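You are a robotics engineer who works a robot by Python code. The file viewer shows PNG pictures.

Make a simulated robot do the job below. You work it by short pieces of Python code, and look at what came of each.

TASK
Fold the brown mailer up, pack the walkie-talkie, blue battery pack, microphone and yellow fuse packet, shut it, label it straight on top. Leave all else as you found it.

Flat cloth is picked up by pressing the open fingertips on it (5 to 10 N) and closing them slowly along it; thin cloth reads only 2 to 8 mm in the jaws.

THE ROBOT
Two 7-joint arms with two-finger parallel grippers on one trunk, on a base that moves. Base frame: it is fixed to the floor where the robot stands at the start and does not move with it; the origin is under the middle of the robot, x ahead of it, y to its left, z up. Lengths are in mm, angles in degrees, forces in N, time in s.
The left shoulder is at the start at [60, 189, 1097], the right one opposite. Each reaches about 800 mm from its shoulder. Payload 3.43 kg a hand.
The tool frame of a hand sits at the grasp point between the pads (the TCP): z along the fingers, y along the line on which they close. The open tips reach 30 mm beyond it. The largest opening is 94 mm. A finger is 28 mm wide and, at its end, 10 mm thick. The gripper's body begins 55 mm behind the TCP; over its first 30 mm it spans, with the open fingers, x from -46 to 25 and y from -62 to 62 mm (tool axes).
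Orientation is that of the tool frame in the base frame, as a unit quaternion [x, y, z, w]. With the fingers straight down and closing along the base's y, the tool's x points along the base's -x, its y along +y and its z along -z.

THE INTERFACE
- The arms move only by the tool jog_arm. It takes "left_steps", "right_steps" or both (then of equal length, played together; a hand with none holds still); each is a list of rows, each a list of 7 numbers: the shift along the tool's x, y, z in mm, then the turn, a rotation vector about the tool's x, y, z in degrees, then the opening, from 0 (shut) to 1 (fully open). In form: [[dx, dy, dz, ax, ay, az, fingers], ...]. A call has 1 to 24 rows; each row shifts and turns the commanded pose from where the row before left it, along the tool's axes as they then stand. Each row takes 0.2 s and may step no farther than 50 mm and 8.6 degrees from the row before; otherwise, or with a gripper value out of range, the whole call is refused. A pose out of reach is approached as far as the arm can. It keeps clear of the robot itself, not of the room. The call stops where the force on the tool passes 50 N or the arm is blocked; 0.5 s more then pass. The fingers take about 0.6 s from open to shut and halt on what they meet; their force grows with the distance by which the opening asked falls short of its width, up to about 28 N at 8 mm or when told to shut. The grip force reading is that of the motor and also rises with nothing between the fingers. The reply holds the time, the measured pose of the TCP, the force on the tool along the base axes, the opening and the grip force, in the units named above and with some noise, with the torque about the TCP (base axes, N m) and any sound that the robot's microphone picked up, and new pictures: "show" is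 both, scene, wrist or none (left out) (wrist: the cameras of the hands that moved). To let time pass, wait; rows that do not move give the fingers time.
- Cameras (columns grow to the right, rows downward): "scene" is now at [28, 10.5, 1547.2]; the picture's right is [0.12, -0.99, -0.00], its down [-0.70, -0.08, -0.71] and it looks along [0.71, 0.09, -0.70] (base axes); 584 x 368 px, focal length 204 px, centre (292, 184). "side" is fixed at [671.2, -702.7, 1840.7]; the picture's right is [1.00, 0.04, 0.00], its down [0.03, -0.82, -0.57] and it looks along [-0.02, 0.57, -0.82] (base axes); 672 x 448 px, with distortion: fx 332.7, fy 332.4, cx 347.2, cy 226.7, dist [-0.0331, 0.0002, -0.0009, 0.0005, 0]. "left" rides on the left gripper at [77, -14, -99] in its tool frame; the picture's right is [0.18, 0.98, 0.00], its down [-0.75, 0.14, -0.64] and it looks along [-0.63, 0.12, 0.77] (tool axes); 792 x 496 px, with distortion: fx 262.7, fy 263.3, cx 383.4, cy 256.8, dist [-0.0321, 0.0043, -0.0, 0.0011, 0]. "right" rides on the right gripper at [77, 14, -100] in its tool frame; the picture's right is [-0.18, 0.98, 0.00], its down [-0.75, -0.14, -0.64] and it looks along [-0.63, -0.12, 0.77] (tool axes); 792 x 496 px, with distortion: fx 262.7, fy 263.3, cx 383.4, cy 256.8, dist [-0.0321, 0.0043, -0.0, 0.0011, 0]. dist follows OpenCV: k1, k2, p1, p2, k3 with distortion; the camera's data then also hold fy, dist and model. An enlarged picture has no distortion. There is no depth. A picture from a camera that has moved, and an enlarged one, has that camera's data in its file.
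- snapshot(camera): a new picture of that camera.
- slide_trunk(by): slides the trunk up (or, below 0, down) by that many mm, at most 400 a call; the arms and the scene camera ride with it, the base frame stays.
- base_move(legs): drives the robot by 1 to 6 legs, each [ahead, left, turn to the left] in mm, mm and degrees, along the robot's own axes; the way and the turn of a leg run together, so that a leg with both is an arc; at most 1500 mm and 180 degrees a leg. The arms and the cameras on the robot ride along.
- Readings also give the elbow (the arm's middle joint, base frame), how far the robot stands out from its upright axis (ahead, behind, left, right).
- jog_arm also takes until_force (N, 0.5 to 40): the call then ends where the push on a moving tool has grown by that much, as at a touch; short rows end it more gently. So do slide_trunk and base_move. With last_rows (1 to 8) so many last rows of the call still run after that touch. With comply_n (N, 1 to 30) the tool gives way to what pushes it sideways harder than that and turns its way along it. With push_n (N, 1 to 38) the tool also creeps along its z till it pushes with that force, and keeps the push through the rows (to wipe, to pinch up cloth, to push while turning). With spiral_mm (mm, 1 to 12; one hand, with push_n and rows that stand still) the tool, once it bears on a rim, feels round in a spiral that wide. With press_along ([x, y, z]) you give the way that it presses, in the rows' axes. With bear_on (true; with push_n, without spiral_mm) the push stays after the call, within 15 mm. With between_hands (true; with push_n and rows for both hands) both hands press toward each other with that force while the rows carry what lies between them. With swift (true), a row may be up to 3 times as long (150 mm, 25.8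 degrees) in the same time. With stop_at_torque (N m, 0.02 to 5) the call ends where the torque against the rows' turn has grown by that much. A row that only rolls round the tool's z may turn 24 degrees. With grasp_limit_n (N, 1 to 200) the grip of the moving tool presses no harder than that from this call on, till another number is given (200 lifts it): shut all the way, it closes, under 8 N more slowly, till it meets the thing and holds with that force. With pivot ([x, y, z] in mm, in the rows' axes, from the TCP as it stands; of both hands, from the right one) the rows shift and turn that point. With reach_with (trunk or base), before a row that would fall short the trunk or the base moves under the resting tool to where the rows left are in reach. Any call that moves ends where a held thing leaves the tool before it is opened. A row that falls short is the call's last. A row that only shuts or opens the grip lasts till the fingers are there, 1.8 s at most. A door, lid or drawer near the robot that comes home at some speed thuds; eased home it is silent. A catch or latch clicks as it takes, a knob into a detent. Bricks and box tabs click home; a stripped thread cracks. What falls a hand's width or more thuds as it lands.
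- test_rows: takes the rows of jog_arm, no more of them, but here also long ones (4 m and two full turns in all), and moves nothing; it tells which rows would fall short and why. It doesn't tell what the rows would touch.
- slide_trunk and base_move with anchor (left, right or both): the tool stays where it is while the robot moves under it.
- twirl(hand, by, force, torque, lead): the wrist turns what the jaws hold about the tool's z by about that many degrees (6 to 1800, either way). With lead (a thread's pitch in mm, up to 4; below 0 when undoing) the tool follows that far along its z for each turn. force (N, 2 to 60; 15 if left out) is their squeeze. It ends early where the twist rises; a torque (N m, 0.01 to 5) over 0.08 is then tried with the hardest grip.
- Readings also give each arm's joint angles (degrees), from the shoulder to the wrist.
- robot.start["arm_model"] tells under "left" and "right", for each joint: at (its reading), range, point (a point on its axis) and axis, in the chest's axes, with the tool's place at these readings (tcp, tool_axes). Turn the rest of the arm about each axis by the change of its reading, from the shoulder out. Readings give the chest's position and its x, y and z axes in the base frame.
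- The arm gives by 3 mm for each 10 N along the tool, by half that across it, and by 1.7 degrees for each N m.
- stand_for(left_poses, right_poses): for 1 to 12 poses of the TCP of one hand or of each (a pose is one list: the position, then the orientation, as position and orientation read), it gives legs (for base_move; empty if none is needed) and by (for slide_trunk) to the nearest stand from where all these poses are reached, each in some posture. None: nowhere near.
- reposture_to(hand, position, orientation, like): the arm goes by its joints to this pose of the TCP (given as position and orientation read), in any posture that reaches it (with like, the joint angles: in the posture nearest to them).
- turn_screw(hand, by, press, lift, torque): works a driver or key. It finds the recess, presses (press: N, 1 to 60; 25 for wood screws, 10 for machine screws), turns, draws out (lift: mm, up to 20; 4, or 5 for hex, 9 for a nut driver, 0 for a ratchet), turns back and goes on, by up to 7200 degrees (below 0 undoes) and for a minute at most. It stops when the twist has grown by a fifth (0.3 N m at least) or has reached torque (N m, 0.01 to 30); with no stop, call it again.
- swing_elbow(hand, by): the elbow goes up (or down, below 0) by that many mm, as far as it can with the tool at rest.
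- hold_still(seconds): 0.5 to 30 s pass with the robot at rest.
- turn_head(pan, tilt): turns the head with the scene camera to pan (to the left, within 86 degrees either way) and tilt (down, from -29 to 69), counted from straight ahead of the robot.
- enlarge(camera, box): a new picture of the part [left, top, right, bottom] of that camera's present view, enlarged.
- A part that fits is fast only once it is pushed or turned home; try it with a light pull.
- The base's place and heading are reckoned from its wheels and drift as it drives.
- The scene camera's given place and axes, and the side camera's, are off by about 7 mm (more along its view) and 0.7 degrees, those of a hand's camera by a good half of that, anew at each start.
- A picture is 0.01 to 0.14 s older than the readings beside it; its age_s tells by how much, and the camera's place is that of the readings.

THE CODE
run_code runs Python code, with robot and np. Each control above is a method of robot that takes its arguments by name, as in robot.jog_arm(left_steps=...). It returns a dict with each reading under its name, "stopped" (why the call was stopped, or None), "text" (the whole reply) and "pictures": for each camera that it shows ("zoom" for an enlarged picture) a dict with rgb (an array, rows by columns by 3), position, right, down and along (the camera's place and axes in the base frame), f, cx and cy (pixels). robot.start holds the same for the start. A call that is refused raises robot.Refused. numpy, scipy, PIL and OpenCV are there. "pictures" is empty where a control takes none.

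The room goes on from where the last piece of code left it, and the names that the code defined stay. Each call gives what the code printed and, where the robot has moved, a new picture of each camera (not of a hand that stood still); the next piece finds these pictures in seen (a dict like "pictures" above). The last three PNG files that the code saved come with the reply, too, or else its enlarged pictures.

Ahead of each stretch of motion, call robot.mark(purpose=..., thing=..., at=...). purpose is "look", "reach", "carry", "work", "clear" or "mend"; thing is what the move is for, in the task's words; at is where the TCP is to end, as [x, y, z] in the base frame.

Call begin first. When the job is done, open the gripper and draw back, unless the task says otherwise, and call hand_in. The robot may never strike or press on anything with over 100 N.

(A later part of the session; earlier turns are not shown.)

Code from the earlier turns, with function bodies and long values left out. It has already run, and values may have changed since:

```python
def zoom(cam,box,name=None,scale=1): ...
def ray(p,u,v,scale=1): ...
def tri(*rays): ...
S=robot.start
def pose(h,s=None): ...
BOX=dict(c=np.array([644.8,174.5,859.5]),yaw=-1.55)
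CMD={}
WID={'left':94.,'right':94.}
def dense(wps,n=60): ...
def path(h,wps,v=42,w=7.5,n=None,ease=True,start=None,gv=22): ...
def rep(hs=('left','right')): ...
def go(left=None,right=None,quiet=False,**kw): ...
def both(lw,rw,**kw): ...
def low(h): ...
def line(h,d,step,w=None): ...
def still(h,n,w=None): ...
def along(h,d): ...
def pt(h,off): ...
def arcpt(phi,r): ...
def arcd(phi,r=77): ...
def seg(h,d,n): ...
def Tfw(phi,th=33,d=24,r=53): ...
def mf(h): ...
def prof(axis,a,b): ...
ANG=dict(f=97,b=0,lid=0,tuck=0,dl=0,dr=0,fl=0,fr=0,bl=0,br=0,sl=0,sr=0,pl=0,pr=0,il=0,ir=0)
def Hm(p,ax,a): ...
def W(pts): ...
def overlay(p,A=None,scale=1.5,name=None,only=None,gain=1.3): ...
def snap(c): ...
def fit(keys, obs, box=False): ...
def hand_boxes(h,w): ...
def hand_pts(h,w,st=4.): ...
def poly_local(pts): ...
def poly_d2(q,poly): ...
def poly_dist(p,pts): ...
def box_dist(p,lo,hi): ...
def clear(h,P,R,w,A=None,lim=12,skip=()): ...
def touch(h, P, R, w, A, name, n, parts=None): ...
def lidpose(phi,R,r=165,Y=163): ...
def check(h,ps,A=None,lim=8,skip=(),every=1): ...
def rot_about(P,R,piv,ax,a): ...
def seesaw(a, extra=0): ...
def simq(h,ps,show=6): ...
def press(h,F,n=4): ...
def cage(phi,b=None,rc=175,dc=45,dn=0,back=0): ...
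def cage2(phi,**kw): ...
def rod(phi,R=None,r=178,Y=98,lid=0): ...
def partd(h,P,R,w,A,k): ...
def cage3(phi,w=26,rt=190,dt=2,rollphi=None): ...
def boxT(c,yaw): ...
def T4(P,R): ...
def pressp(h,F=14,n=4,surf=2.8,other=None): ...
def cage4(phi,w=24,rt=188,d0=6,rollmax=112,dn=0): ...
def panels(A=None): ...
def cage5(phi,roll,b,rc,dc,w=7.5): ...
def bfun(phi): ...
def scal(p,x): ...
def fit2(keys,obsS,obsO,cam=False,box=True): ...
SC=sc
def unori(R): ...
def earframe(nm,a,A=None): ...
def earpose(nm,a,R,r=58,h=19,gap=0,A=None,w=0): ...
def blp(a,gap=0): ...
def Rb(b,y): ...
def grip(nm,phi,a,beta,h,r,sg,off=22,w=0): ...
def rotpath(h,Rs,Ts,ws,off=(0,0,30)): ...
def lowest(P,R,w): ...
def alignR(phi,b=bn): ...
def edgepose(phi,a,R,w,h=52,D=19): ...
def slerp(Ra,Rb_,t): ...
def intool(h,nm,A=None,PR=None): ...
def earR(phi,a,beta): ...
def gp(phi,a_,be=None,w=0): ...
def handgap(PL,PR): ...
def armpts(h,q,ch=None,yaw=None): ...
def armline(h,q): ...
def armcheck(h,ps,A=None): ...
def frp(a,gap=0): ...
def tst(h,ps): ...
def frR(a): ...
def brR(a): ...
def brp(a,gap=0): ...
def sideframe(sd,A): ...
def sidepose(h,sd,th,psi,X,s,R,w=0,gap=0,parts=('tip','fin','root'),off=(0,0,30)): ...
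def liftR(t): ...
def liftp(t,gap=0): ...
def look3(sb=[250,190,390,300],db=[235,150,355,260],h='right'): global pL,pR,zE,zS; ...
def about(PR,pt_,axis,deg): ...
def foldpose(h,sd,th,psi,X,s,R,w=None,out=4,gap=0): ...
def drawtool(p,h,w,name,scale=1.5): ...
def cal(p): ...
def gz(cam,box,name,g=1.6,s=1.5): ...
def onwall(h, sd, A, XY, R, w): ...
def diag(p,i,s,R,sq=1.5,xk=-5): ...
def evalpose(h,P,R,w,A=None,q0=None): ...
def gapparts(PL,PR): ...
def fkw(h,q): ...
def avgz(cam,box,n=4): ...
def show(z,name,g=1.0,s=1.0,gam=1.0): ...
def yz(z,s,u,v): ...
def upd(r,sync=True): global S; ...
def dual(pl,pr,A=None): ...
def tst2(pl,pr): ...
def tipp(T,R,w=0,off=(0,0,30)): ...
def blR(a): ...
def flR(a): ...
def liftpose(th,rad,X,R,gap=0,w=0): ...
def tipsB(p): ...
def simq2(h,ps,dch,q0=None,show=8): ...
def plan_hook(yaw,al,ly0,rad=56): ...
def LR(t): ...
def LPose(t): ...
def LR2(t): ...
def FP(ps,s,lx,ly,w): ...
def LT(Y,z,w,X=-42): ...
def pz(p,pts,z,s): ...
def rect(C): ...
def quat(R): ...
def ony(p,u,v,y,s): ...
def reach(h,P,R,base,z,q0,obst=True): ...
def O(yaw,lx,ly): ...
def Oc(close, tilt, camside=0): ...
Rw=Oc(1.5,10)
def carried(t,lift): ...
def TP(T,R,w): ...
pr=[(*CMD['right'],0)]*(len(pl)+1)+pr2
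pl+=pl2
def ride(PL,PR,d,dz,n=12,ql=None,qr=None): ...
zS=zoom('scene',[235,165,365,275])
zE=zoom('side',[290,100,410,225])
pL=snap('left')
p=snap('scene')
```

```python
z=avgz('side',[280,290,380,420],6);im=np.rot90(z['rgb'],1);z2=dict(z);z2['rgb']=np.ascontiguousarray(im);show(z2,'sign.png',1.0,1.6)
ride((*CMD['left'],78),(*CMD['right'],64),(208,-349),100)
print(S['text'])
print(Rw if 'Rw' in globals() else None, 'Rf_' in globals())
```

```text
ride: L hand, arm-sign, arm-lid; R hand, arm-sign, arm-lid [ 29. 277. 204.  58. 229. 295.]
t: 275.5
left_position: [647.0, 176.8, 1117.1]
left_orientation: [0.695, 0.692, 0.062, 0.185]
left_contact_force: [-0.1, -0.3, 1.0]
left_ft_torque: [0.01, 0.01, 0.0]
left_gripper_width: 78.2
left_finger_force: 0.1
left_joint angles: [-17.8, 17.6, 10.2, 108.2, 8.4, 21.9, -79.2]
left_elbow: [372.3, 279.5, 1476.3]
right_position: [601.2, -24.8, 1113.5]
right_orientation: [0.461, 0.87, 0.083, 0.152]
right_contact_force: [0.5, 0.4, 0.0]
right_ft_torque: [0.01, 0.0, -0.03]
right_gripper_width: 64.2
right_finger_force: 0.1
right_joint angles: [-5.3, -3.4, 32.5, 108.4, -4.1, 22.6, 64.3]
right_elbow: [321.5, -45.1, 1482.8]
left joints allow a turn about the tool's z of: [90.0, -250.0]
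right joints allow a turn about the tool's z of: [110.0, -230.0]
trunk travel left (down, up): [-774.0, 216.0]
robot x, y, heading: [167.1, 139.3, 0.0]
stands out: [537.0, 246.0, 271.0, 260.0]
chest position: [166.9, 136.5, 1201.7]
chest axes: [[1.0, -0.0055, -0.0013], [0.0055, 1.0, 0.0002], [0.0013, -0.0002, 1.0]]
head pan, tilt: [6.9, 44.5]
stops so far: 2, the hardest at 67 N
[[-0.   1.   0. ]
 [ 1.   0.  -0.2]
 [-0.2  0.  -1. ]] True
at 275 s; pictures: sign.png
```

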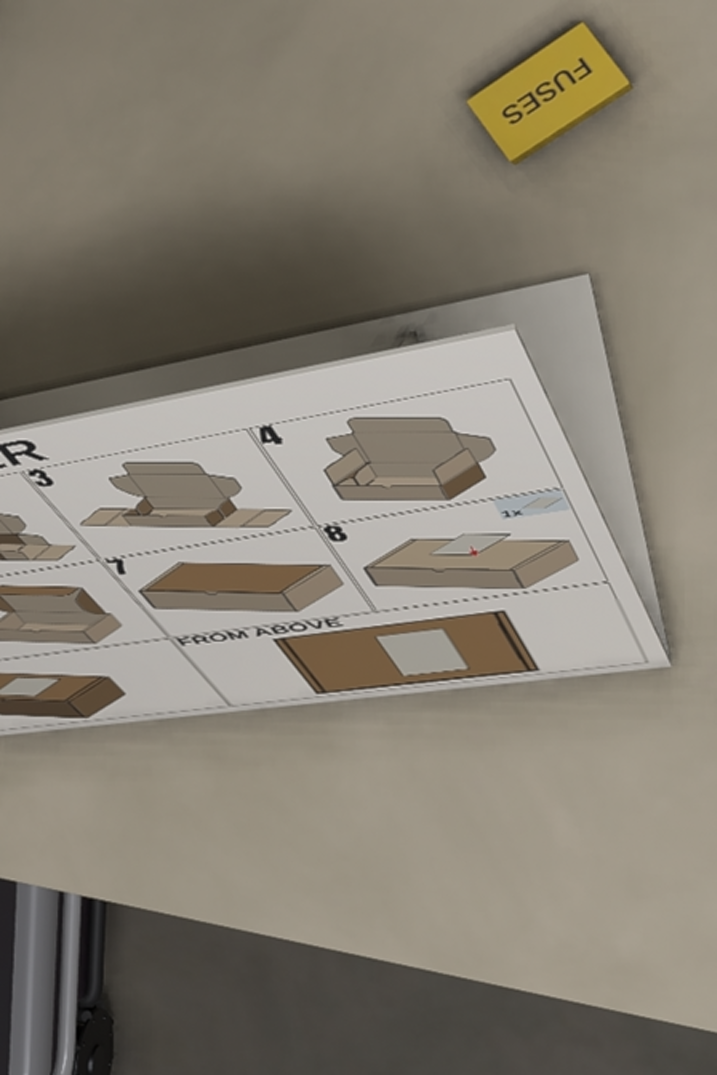

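```python
robot.mark(purpose='reach',thing='walkie-talkie',at=[922,-173,896])
r=upd(robot.slide_trunk(by=100));print(r['stopped'],r['chest position'])
if not r['stopped']:
    r=upd(robot.base_move(legs=[[205,-347,0]]));print(r['stopped'],r['robot x, y, heading'],r['chest position'])
rep()
```

```text
None [167.6, 136.7, 1300.8]
None [383.8, -215.2, -0.7] [379.9, -216.4, 1300.5]
left tcp [ 858.3 -178.8 1218.2] tipsB [ 203.1 -370.   330.7] err [0. 0. 0.] [0. 0. 0.] F [0.8, -0.8, 0.5] T [-0.01, 0.04, 0.01] w 78.2 g 0.0 q [-18  18   9 109   9  22 -79]
right tcp [ 812.9 -378.9 1213.6] tipsB [ 157.7 -565.   325.6] err [0. 0. 0.] [0. 0. 0.] F [0.1, 1.2, -1.5] T [-0.01, 0.04, -0.01] w 64.2 g 0.0 q [ -6  -4  33 108  -5  23  65]
t 279.9 stopped: None {'stops so far': '2, the hardest at 67 N'}
at 280 s; pictures: scene, right, left, side
```

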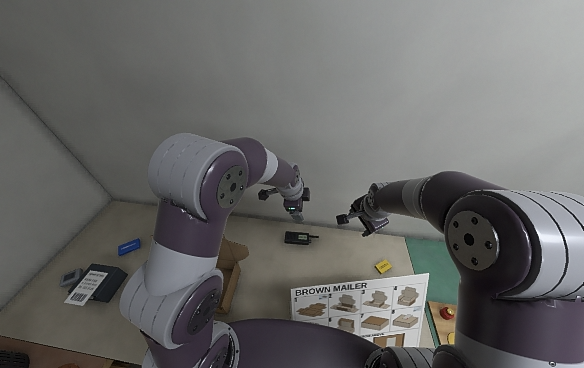

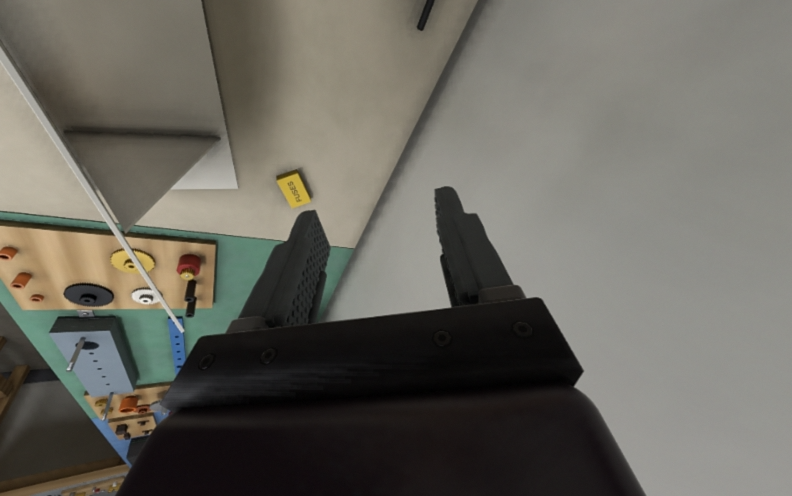

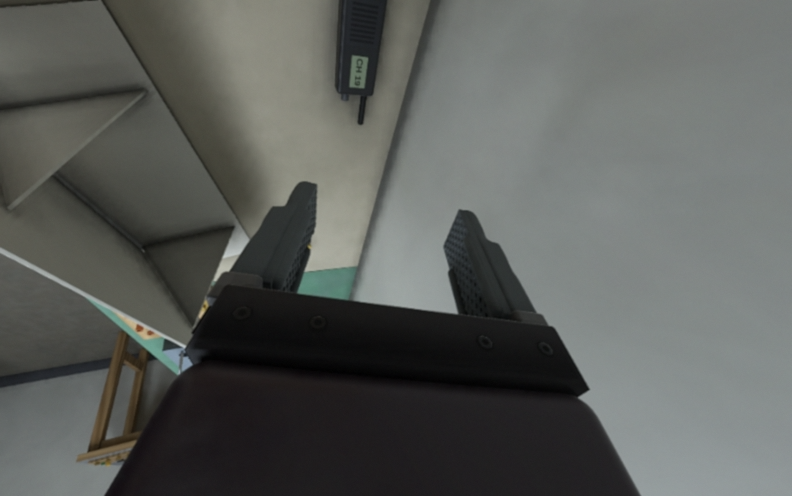

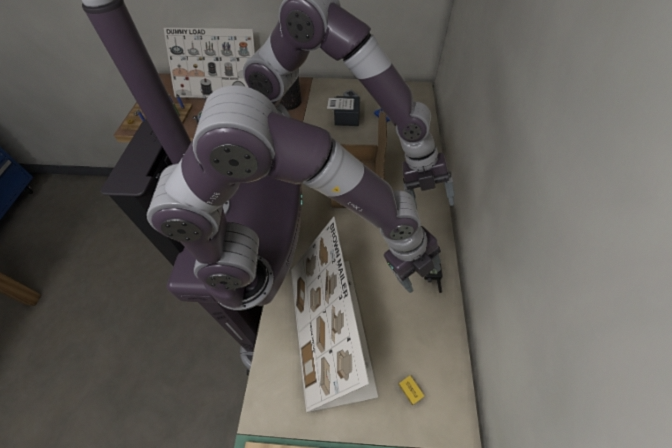

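```python
zl=cal(avgz('left',[290,0,430,130],4));show(zl,'zl.png',1.7,1.5)
zr=cal(avgz('right',[255,150,335,225],4));show(zr,'zr.png',1.3,1.5)
zs=avgz('scene',[270,215,410,285],4);show(zs,'zs.png',1.3,1.5)
print(zl['rgb'].shape,zr['rgb'].shape,zs['rgb'].shape)
```

```text
(498, 792, 3) (498, 792, 3) (368, 584, 3)
at 280 s; pictures: zl.png, zr.png, zs.png
```

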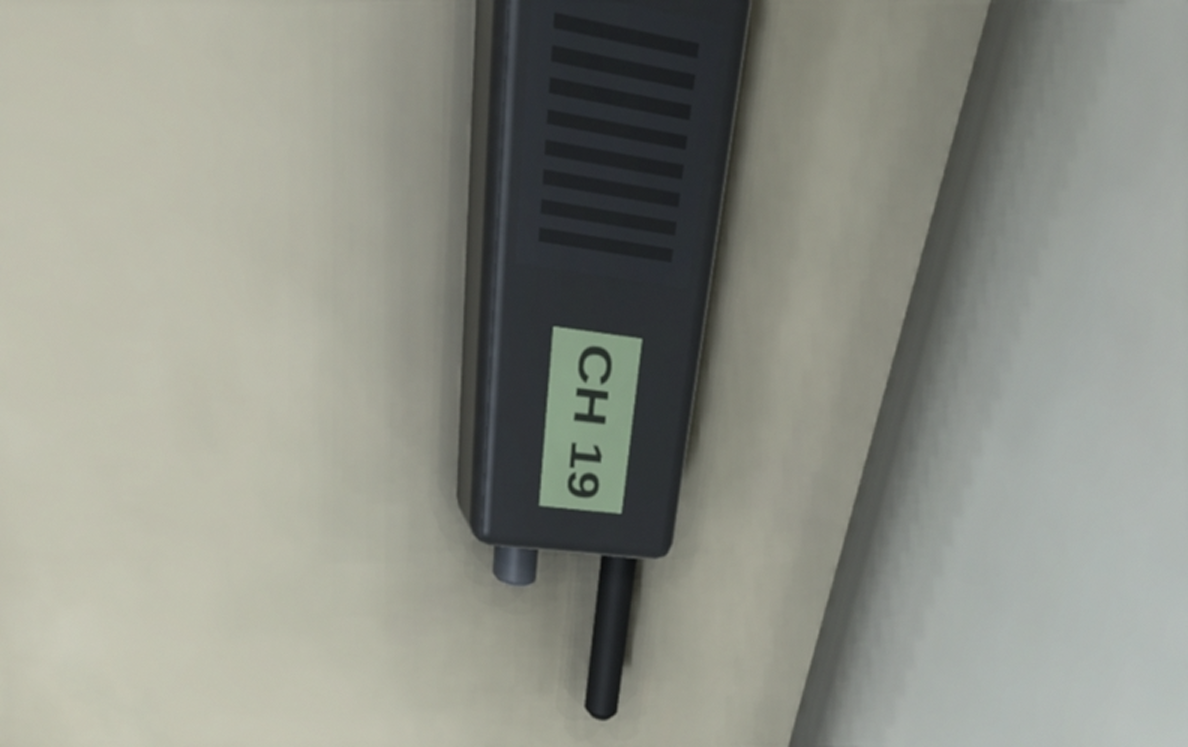

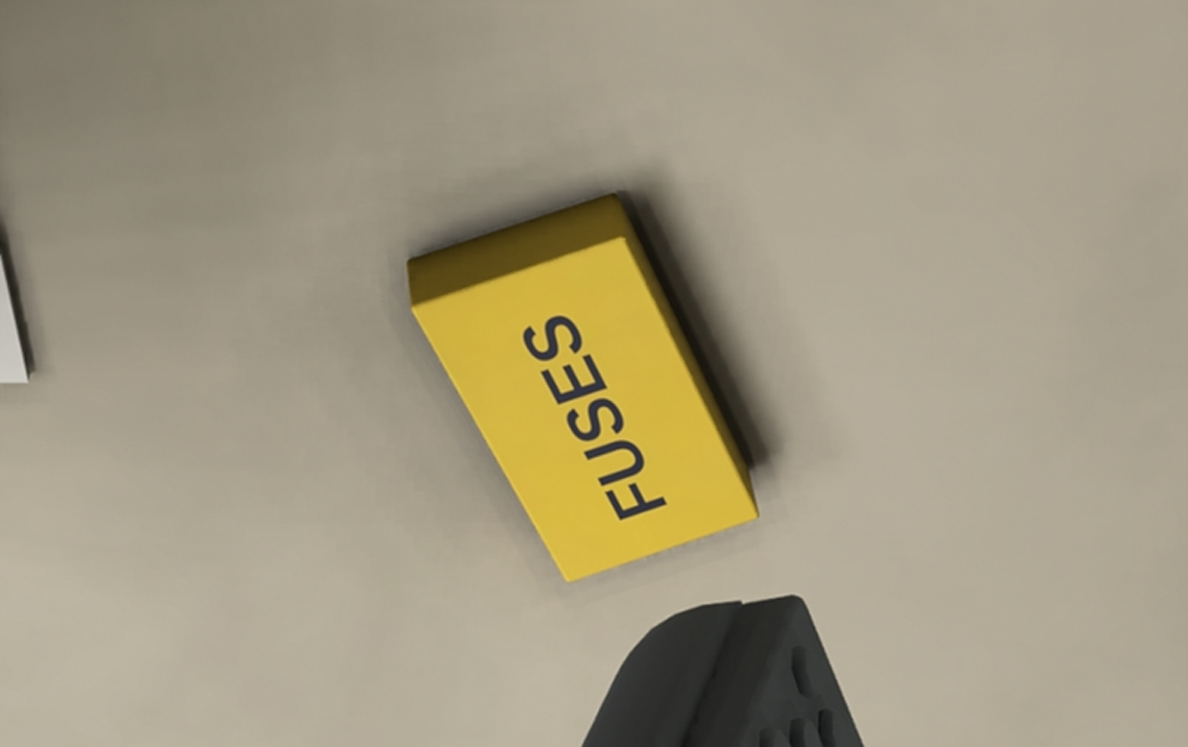

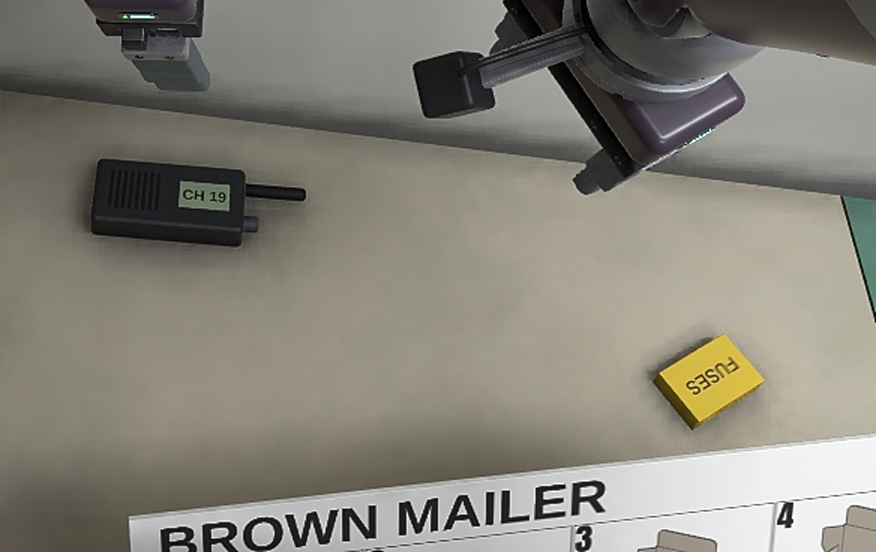

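```python
zsS=scal(zs,SC)
# packet
top=[(413,308),(626,236),(760,516),(568,582)]
for z in(874,877,880): print(z,rect(pz(zr,top,z,1.5)))
print('bottom',pz(zr,[(407,259),(617,192)],860,1.5).round(1))
for z in(874,877,880): print('top near',z,pz(zr,top[:2],z,1.5).round(1))
topS=[(654,379),(698,421),(765,379),(723,335)]
for a,b in zip(top,[topS[1],topS[0],topS[3],topS[2]]): print(tri(ray(zr,*a,1.5),ray(zsS,*b,1.5)))
# walkie
scrL=[(554,326),(642,338),(622,513),(540,505)];scrS=[(179,207),(179,181),(230,184),(230,211)]
for a,b in zip(scrL,scrS): print(tri(ray(zl,*a,1.5),ray(zsS,*b,1.5)))
for z in (886,890):
    print(z,pz(zl,[(500,10),(478,541),(670,557),(749,10)],z,1.5).round(1))
print(pz(zl,[(476,10),(458,497)],862,1.5).round(1), pz(zl,[(600,718)],875,1.5).round(1))
print(pz(zsS,[(96,160),(244,170),(243,232),(92,221)],888,1.5).round(1))
```

```text
874 (array([ 844. , -561.1,  874. ]), np.float64(37.8), np.float64(61.6), np.float64(34.8), np.float64(-55.4))
877 (array([ 843.3, -559.3,  877. ]), np.float64(37.5), np.float64(61.2), np.float64(34.8), np.float64(-55.4))
880 (array([ 842.6, -557.5,  880. ]), np.float64(37.2), np.float64(60.7), np.float64(34.8), np.float64(-55.4))
bottom [[ 810.7 -545.4  860. ]
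 [ 841.8 -524.4  860. ]]
top near 874 [[ 811.  -546.6  874. ]
 [ 841.9 -525.   874. ]]
top near 877 [[ 810.6 -544.9  877. ]
 [ 841.3 -523.4  877. ]]
top near 880 [[ 810.1 -543.2  880. ]
 [ 840.6 -521.9  880. ]]
(array([ 810.9, -548.5,  865.3]), [2.9, 2.9])
(array([ 843.3, -529.2,  855.8]), [5.1, 5.1])
(array([ 878.3, -580.1,  862.4]), [3.1, 3.1])
(array([ 846.2, -600.5,  865.7]), [2.4, 2.4])
(array([ 914.1, -180.4,  895.7]), [2.4, 2.4])
(array([ 933.4, -178.7,  900.8]), [2.8, 2.8])
(array([ 934.7, -216.1,  900.7]), [1.6, 1.6])
(array([ 914.8, -217.8,  896. ]), [1.7, 1.7])
886 [[ 901.4 -133.4  886. ]
 [ 903.3 -232.3  886. ]
 [ 955.4 -231.6  886. ]
 [ 954.5 -124.8  886. ]]
890 [[ 900.5 -132.9  890. ]
 [ 902.4 -230.8  890. ]
 [ 954.  -230.1  890. ]
 [ 953.1 -124.4  890. ]]
[[ 901.5 -137.   862. ]
 [ 902.6 -230.8  862. ]] [[ 945.2 -280.7  875. ]]
[[ 949.8 -111.1  888. ]
 [ 954.6 -225.5  888. ]
 [ 901.8 -227.4  888. ]
 [ 897.4 -115.1  888. ]]
at 280 s; pictures: none, as the robot has not moved
```

```python
Rw=Oc(1.0,10);Rf_=Oc(34.8,0)
pl=path('left',[TP((915,-172,1050),slerp(CMD['left'][1],Rw,0.7),78),TP((928,-170,950),Rw,78)])
pr=path('right',[TP((838,-520,1110),slerp(CMD['right'][1],Rf_,0.7),62),TP((842,-559,945),Rf_,62)])
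N=max(len(pl),len(pr))
pl=path('left',[TP((915,-172,1050),slerp(CMD['left'][1],Rw,0.7),78),TP((928,-170,950),Rw,78)],n=N)
print(len(pl),len(pr))
ql=simq('left',pl+[TP((928,-173,866),Rw,78)]);qr=simq('right',pr+[TP((842,-559,863),Rf_,62)])
check('left',pl,lim=40);check('right',pr,lim=60)
for h,ps,qs in(('left',pl+[TP((928,-173,866),Rw,78)],ql),('right',pr+[TP((842,-559,863),Rf_,62)],qr)):
    print(h,[reach(h,p[0],p[1],(380,-216,-0.7),1300,q[:7])[1:] for p,q in zip(ps,qs)])
print(tst2(pl+[TP((928,-173,866),Rw,78)],pr+[TP((842,-559,863),Rf_,62)]))
```

```text
10 10
    0 [-17  20  10 107  10  22 -81   0]
    2 [-15  29  11 100  14  24 -87   0]
    4 [-13  41  10  91  16  29 -90   0]
    6 [-12  53   9  81  17  32 -91   0]
    8 [-11  63   8  72  17  35 -91   0]
    10 [-11  80   7  59  18  33 -92   0]
    max step [ 1.2 14.2  0.9 10.7  2.3  2.6  2.8] max err 0.0
    0 [ -3  -2  33 107  -3  23  61   0]
    2 [  7   7  33 100   3  28  45   0]
    4 [16 19 31 90  3 34 36  0]
    6 [18 31 33 84  2 29 35  0]
    8 [20 44 33 75  0 27 35  0]
    10 [20 61 32 63  0 23 35  0]
    max step [ 5.6 14.5  1.4  9.4  3.8  4.4  8.3] max err 0.0
left 10 rows; near: {}
right 10 rows; near: {}
left [(0.0, 226), (0.0, 224), (0.0, 224), (0.0, 227), (0.0, 233), (0.0, 237), (0.0, 233), (0.0, 227), (0.0, 221), (0.0, 216), (0.0, 173)]
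right [(0.0, 161), (0.0, 151), (0.0, 140), (0.0, 130), (0.0, 119), (0.0, 99), (0.0, 86), (0.0, 84), (0.0, 85), (0.0, 86), (0.0, 70)]
every row is in reach
at 280 s; pictures: scene, side
```

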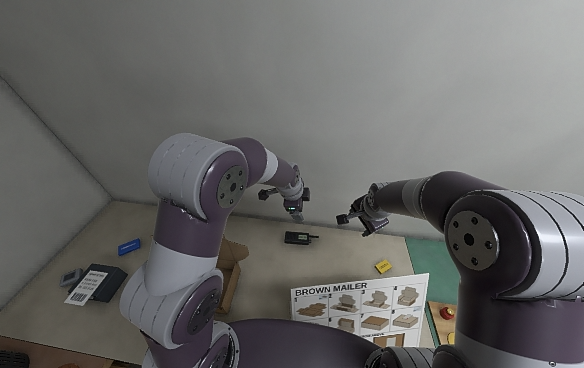

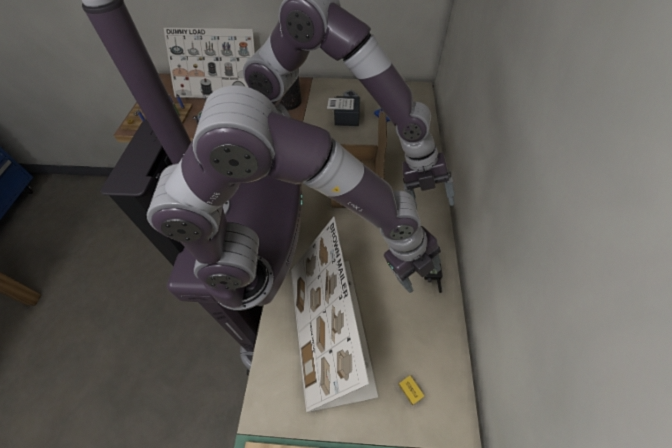

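```python
robot.mark(purpose='reach',thing='walkie-talkie and yellow fuse packet',at=[928,-168,896])
r=go(left=pl,right=pr)
print(S['chest position'])
zl=cal(snap('left'));zr=cal(snap('right'));show(zl,'zl.png',1.5,1.5);show(zr,'zr.png',1.3,1.5)
```

```text
left tcp [ 928.1 -165.5  978.5] tipsB [ 262.6 -356.7   89.1] err [ 0.2 -0.7 -1. ] [ 0.1  0.1 -0.1] F [0.4, 0.7, -0.1] T [0.01, -0.02, 0.0] w 78.2 g 0.1 q [-11  65  10  69  17  35 -91]
right tcp [ 846.8 -559.6  973.9] tipsB [ 181.3 -745.5   84.1] err [ 4.8 -0.6 -1.1] [ 0.3 -0.  -0.1] F [-0.7, -1.4, -0.4] T [0.02, 0.01, -0.01] w 61.9 g 0.1 q [20 46 33 73  0 28 34]
t 282.9 stopped: None {"left joints allow a turn about the tool's z of": [80.0, -260.0], "right joints allow a turn about the tool's z of": [130.0, -200.0], 'stops so far': '2, the hardest at 67 N'}
[383.6, -218.2, 1301.4]
at 283 s; pictures: scene, right, left, side, zl.png, zr.png
```

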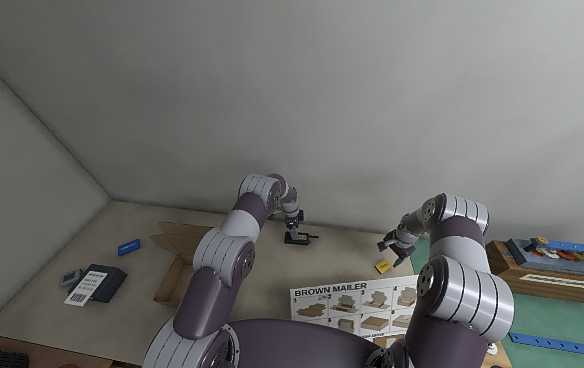

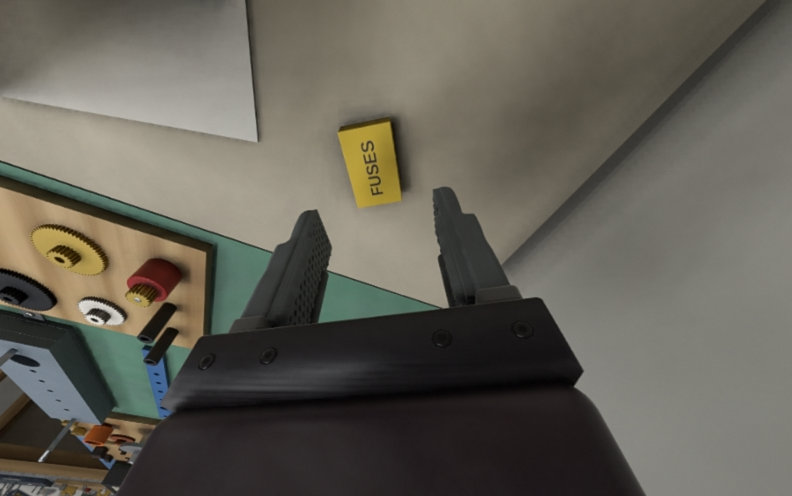

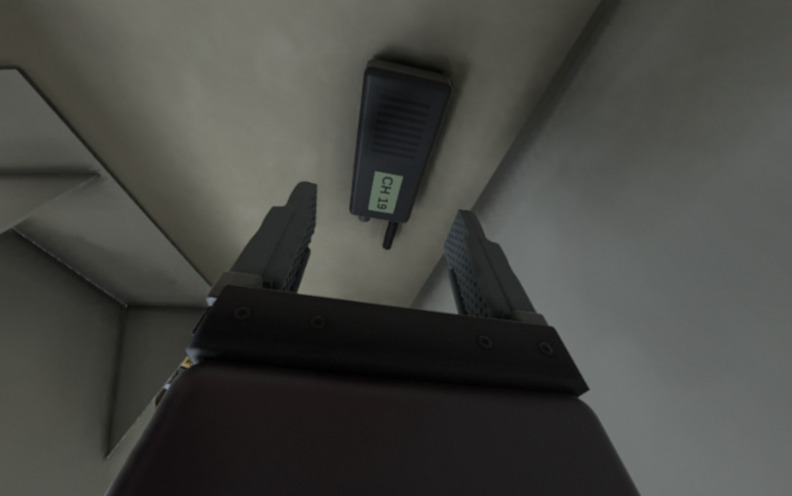

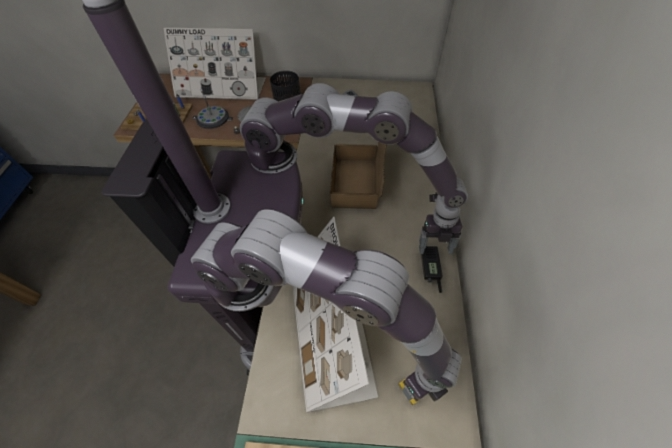

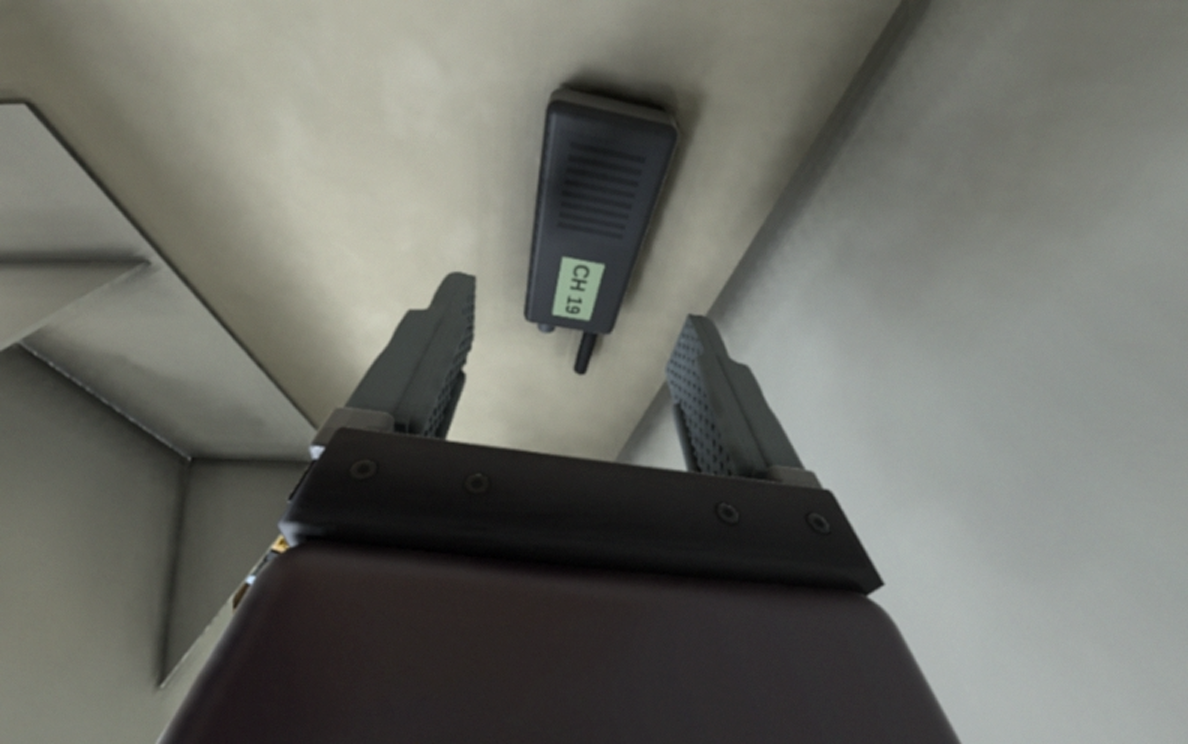

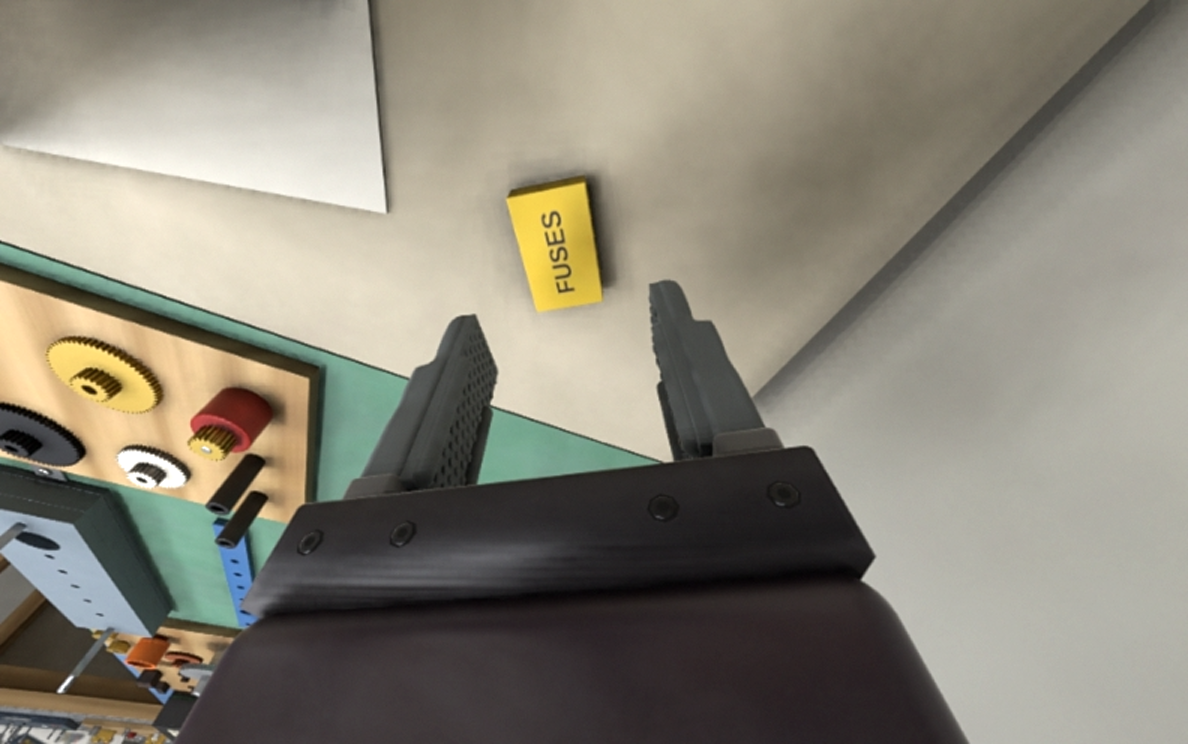

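```python
top=[(507,199),(585,181),(602,302),(537,312)]
for z in(874,877): print(z,rect(pz(zr,top,z,1.5)))
for z in(886,890): print(z,rect(pz(zl,[(547,100),(680,126),(611,335),(525,319)],z,1.5)))
print(pz(zl,[(555,88),(677,112)],862,1.5).round(1),pz(zl,[(580,374)],874,1.5).round(1))
print(pose('right')[0],CMD['right'][0],S['chest axes'])
```

```text
874 (array([ 840.3, -561.1,  874. ]), np.float64(37.7), np.float64(62.7), np.float64(35.1), np.float64(-55.8))
877 (array([ 839.9, -560. ,  877. ]), np.float64(37.2), np.float64(61.7), np.float64(35.1), np.float64(-55.8))
886 (array([ 927.8, -172.7,  886. ]), np.float64(52.2), np.float64(111.2), np.float64(0.6), np.float64(-89.0))
890 (array([ 927.4, -170.4,  890. ]), np.float64(51.0), np.float64(108.7), np.float64(0.6), np.float64(-89.0))
[[ 902.  -119.2  862. ]
 [ 955.4 -117.3  862. ]] [[ 945.8 -280.6  874. ]]
[ 846.8 -559.6  973.9] [ 842. -559.  975.] [[0.9999, -0.01, -0.0025], [0.01, 0.9999, 0.0008], [0.0025, -0.0008, 1.0]]
at 283 s; pictures: none, as the robot has not moved
```

```python
Rw=Oc(0.8,10);Rf_=Oc(35,0)
pl=path('left',[TP((928,-172.5,867.5),Rw,78)],v=30);pr=path('right',[TP((835.6,-559.4,864.8),Rf_,62)],v=30)
r=go(left=pl,right=pr)
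print(low('left'),low('right'))
if not r['stopped']:
    r=go(left=still('left',2,0),right=still('right',2,0),grasp_limit_n=16)
```

```text
left tcp [ 928.1 -169.1  895.3] tipsB [ 262.6 -360.3    5.9] err [ 0.2 -1.8 -1.7] [0.1 0.1 0.1] F [-0.4, -0.4, 0.1] T [0.01, 0.0, 0.01] w 78.2 g 0.0 q [-12  78   9  58  18  33 -92]
right tcp [ 837.1 -559.6  896.2] tipsB [ 171.6 -745.4    6.4] err [ 1.5 -0.2  1.4] [ 0.4  0.  -0.3] F [0.5, 0.1, 0.7] T [0.0, 0.03, 0.04] w 61.9 g 0.1 q [21 59 34 66  1 22 34]
t 284.4 stopped: None {"left joints allow a turn about the tool's z of": [80.0, -260.0], "right joints allow a turn about the tool's z of": [130.0, -200.0], 'stops so far': '2, the hardest at 67 N'}
863.274345468598 865.9705709758524
left tcp [ 928.1 -169.1  895. ] tipsB [ 262.5 -360.3    5.7] err [ 0.2 -1.8 -2. ] [ 0.   0.3 -0.1] F [-1.2, 0.6, 0.2] T [-0.11, -0.02, 0.06] w 9.7 g 17.1 q [-12  79   9  58  18  33 -92]
right tcp [ 837.4 -559.8  896.2] tipsB [ 171.8 -745.8    6.4] err [ 1.8 -0.4  1.4] [ 0.   0.3 -0.3] F [-0.4, -0.3, 0.1] T [0.0, -0.02, 0.02] w 37.0 g 16.3 q [20 59 34 65  0 22 34]
t 287.7 stopped: None {'left_mean force': [0.3, -0.06, 0.27], 'right_mean force': [0.22, -0.11, 0.47], "left joints allow a turn about the tool's z of": [80.0, -260.0], "right joints allow a turn about the tool's z of": [130.0, -200.0], 'stops so far': '2, the hardest at 67 N'}
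at 288 s; pictures: scene, right, left, side
```

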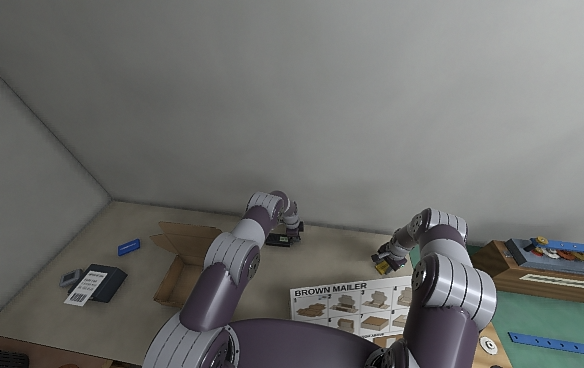

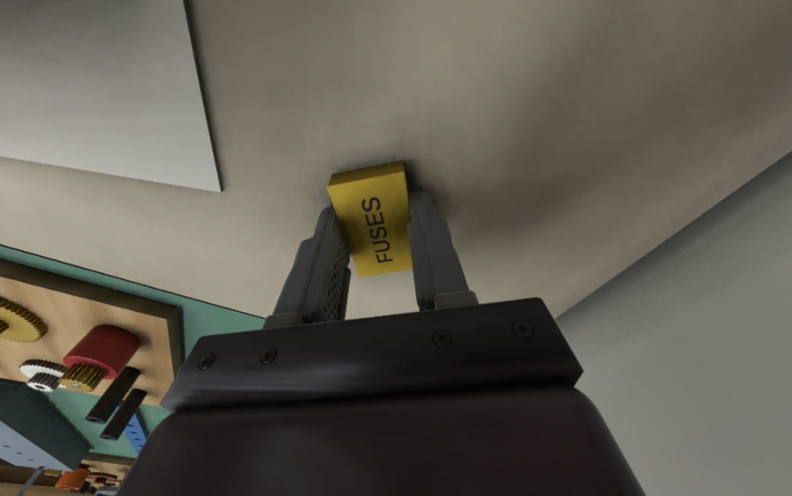

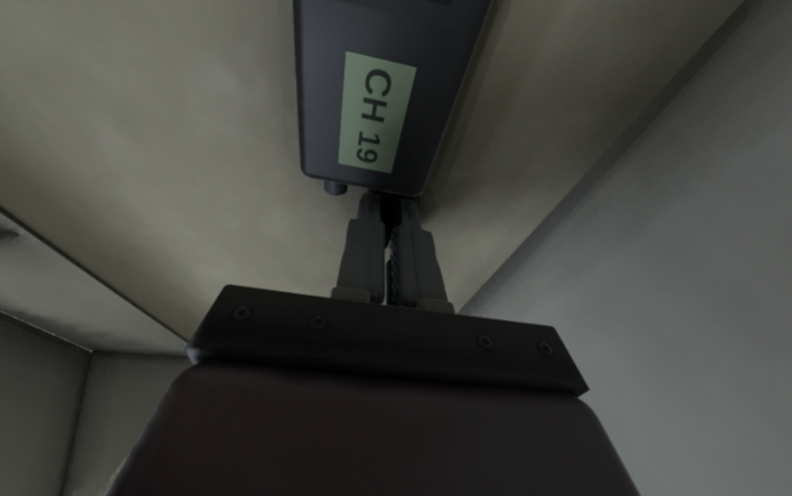

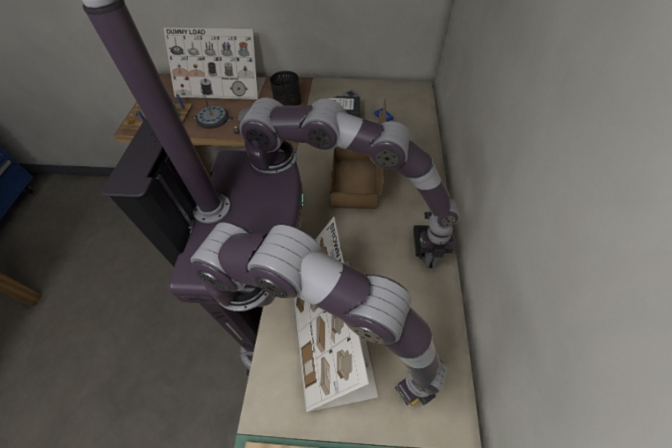

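```python
zl=cal(snap('left'));show(zl,'zl.png',1.8,1.5)
zs=avgz('scene',[250,215,330,265],4);show(zs,'zs.png',1.5,1.5);zsS=scal(zs,SC)
zd=cal(avgz('side',[395,200,475,280],4));show(zd,'zd.png',1.6,1.5)
print(S['text'])
```

```text
t: 287.7
left_position: [928.1, -169.1, 895.0]
left_orientation: [0.7, 0.709, -0.063, 0.06]
left_contact_force: [-1.2, 0.6, 0.2]
left_mean force: [0.3, -0.06, 0.27]
left_ft_torque: [-0.11, -0.02, 0.06]
left_gripper_width: 9.7
left_finger_force: 17.1
left_joint angles: [-11.5, 78.6, 9.2, 58.1, 18.0, 33.4, -92.1]
left_elbow: [748.5, -96.6, 1306.2]
right_position: [837.4, -559.8, 896.2]
right_orientation: [0.464, 0.886, -0.001, -0.002]
right_contact_force: [-0.4, -0.3, 0.1]
right_mean force: [0.22, -0.11, 0.47]
right_ft_torque: [0.0, -0.02, 0.02]
right_gripper_width: 37.0
right_finger_force: 16.3
right_joint angles: [20.5, 59.1, 33.7, 65.4, 0.0, 22.0, 34.2]
right_elbow: [707.9, -509.6, 1340.8]
left joints allow a turn about the tool's z of: [80.0, -260.0]
right joints allow a turn about the tool's z of: [130.0, -200.0]
trunk travel left (down, up): [-873.0, 117.0]
robot x, y, heading: [383.8, -215.2, -0.7]
stands out: [597.0, 252.0, 265.0, 387.0]
chest position: [383.4, -218.3, 1301.4]
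chest axes: [[0.9999, -0.0099, -0.0023], [0.0099, 1.0, 0.0009], [0.0023, -0.0009, 1.0]]
head pan, tilt: [6.9, 44.5]
stops so far: 2, the hardest at 67 N
at 288 s; pictures: zl.png, zs.png, zd.png
```

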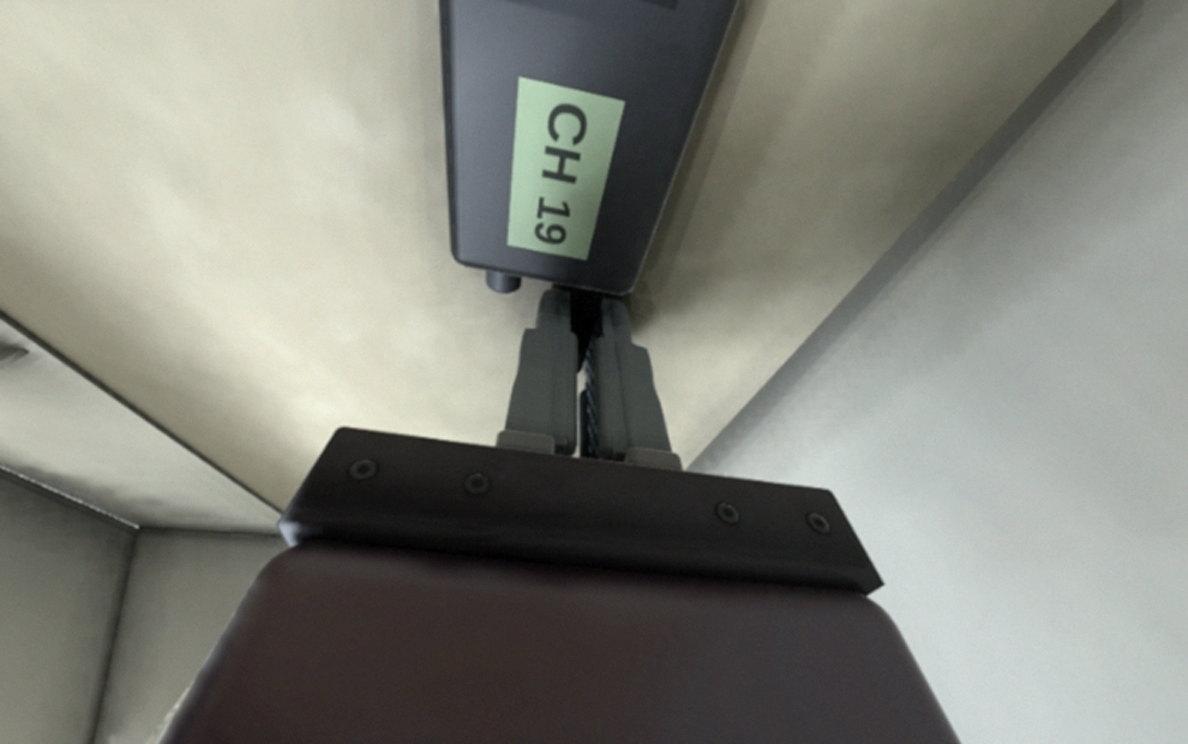

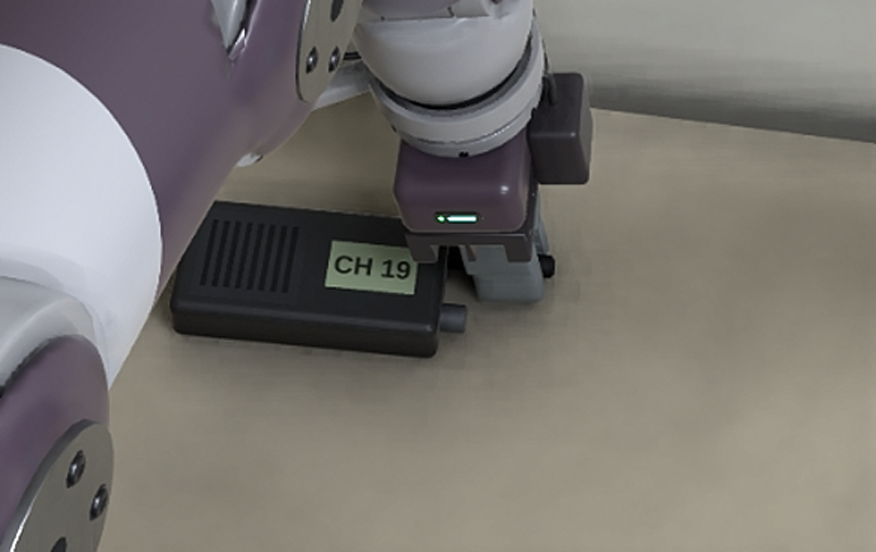

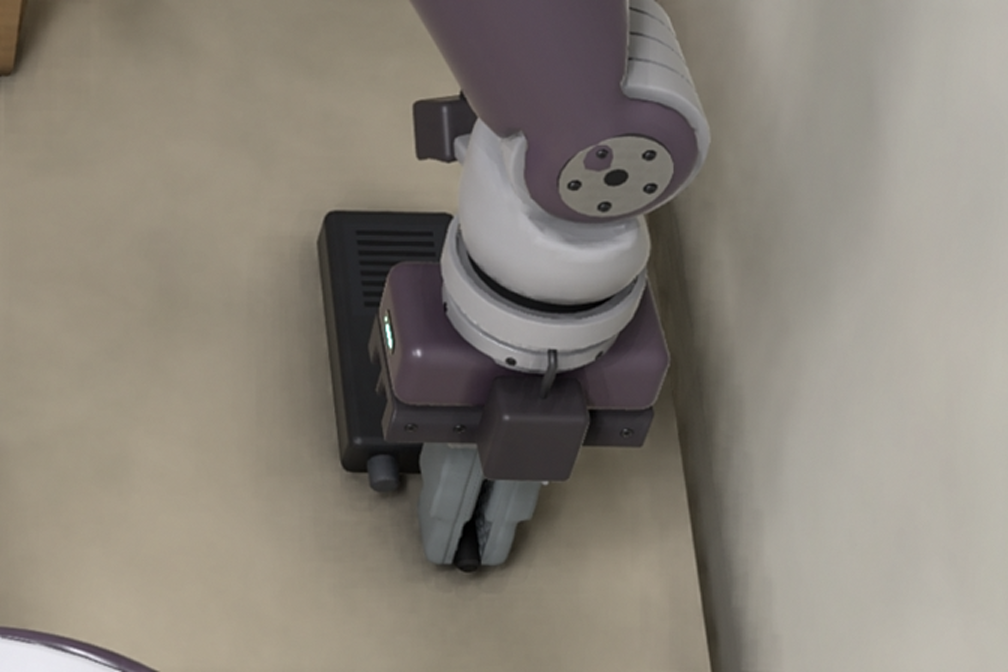

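```python
print(pz(zl,[(441,5),(453,262),(634,294),(735,5)],885,1.5).round(1))
print('screen',pz(zl,[(519,77),(625,100),(586,260),(507,245)],887,1.5).round(1))
print('knob',pz(zl,[(503,292)],876,1.5).round(1))
print('side',pz(zd,[(330,211),(345,458)],886,1.5).round(1),pz(zd,[(343,470)],862,1.5).round(1))
print('scene',pz(zsS,[(215,201),(172,303),(437,327)],886,1.5).round(1))
```

```text
[[ 885.8  -89.5  885. ]
 [ 885.9 -143.9  885. ]
 [ 938.6 -143.4  885. ]
 [ 937.5  -79.5  885. ]]
screen [[ 901.   -97.2  887. ]
 [ 922.3  -96.9  887. ]
 [ 922.2 -134.1  887. ]
 [ 900.9 -134.2  887. ]]
knob [[ 899.2 -158.3  876. ]]
side [[ 881.2  -31.8  886. ]
 [ 877.9 -151.1  886. ]] [[ 881.9 -142.7  862. ]]
scene [[ 934.   -39.2  886. ]
 [ 883.1  -30.4  886. ]
 [ 885.2 -143.2  886. ]]
at 288 s; pictures: none, as the robot has not moved
```

```python
robot.mark(purpose='mend',thing='walkie-talkie',at=[912,-82,896])
Rw=Oc(0.3,10)
WID['left']=10
P0,R0_=CMD['left']
pl=[(P0,R0_,20),(P0,R0_,20)]+path('left',[TP((928,-172,905),Rw,22),TP((922,-140,925),Rw,78),TP((912,-90,920),Rw,78),TP((911.8,-85.5,868),Rw,78)],v=26,start=(P0,R0_,20))
print(len(pl))
r=go(left=pl,grasp_limit_n=200)
print(low('left'))
zl=cal(snap('left'));show(zl,'zl.png',1.8,1.5)
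```

```text
12
left tcp [913.7 -81.5 895.4] tipsB [ 248.1 -272.7    6. ] err [ 1.9 -1.2 -2.1] [0.1 0.2 0.3] F [0.5, 0.8, -0.5] T [-0.01, -0.02, 0.01] w 77.8 g 0.1 q [  -2   72   15   64   20   29 -105]
t 290.8 stopped: None {"left joints allow a turn about the tool's z of": [70.0, -280.0], 'stops so far': '2, the hardest at 67 N'}
863.260936357937
at 291 s; pictures: scene, left, side, zl.png
```

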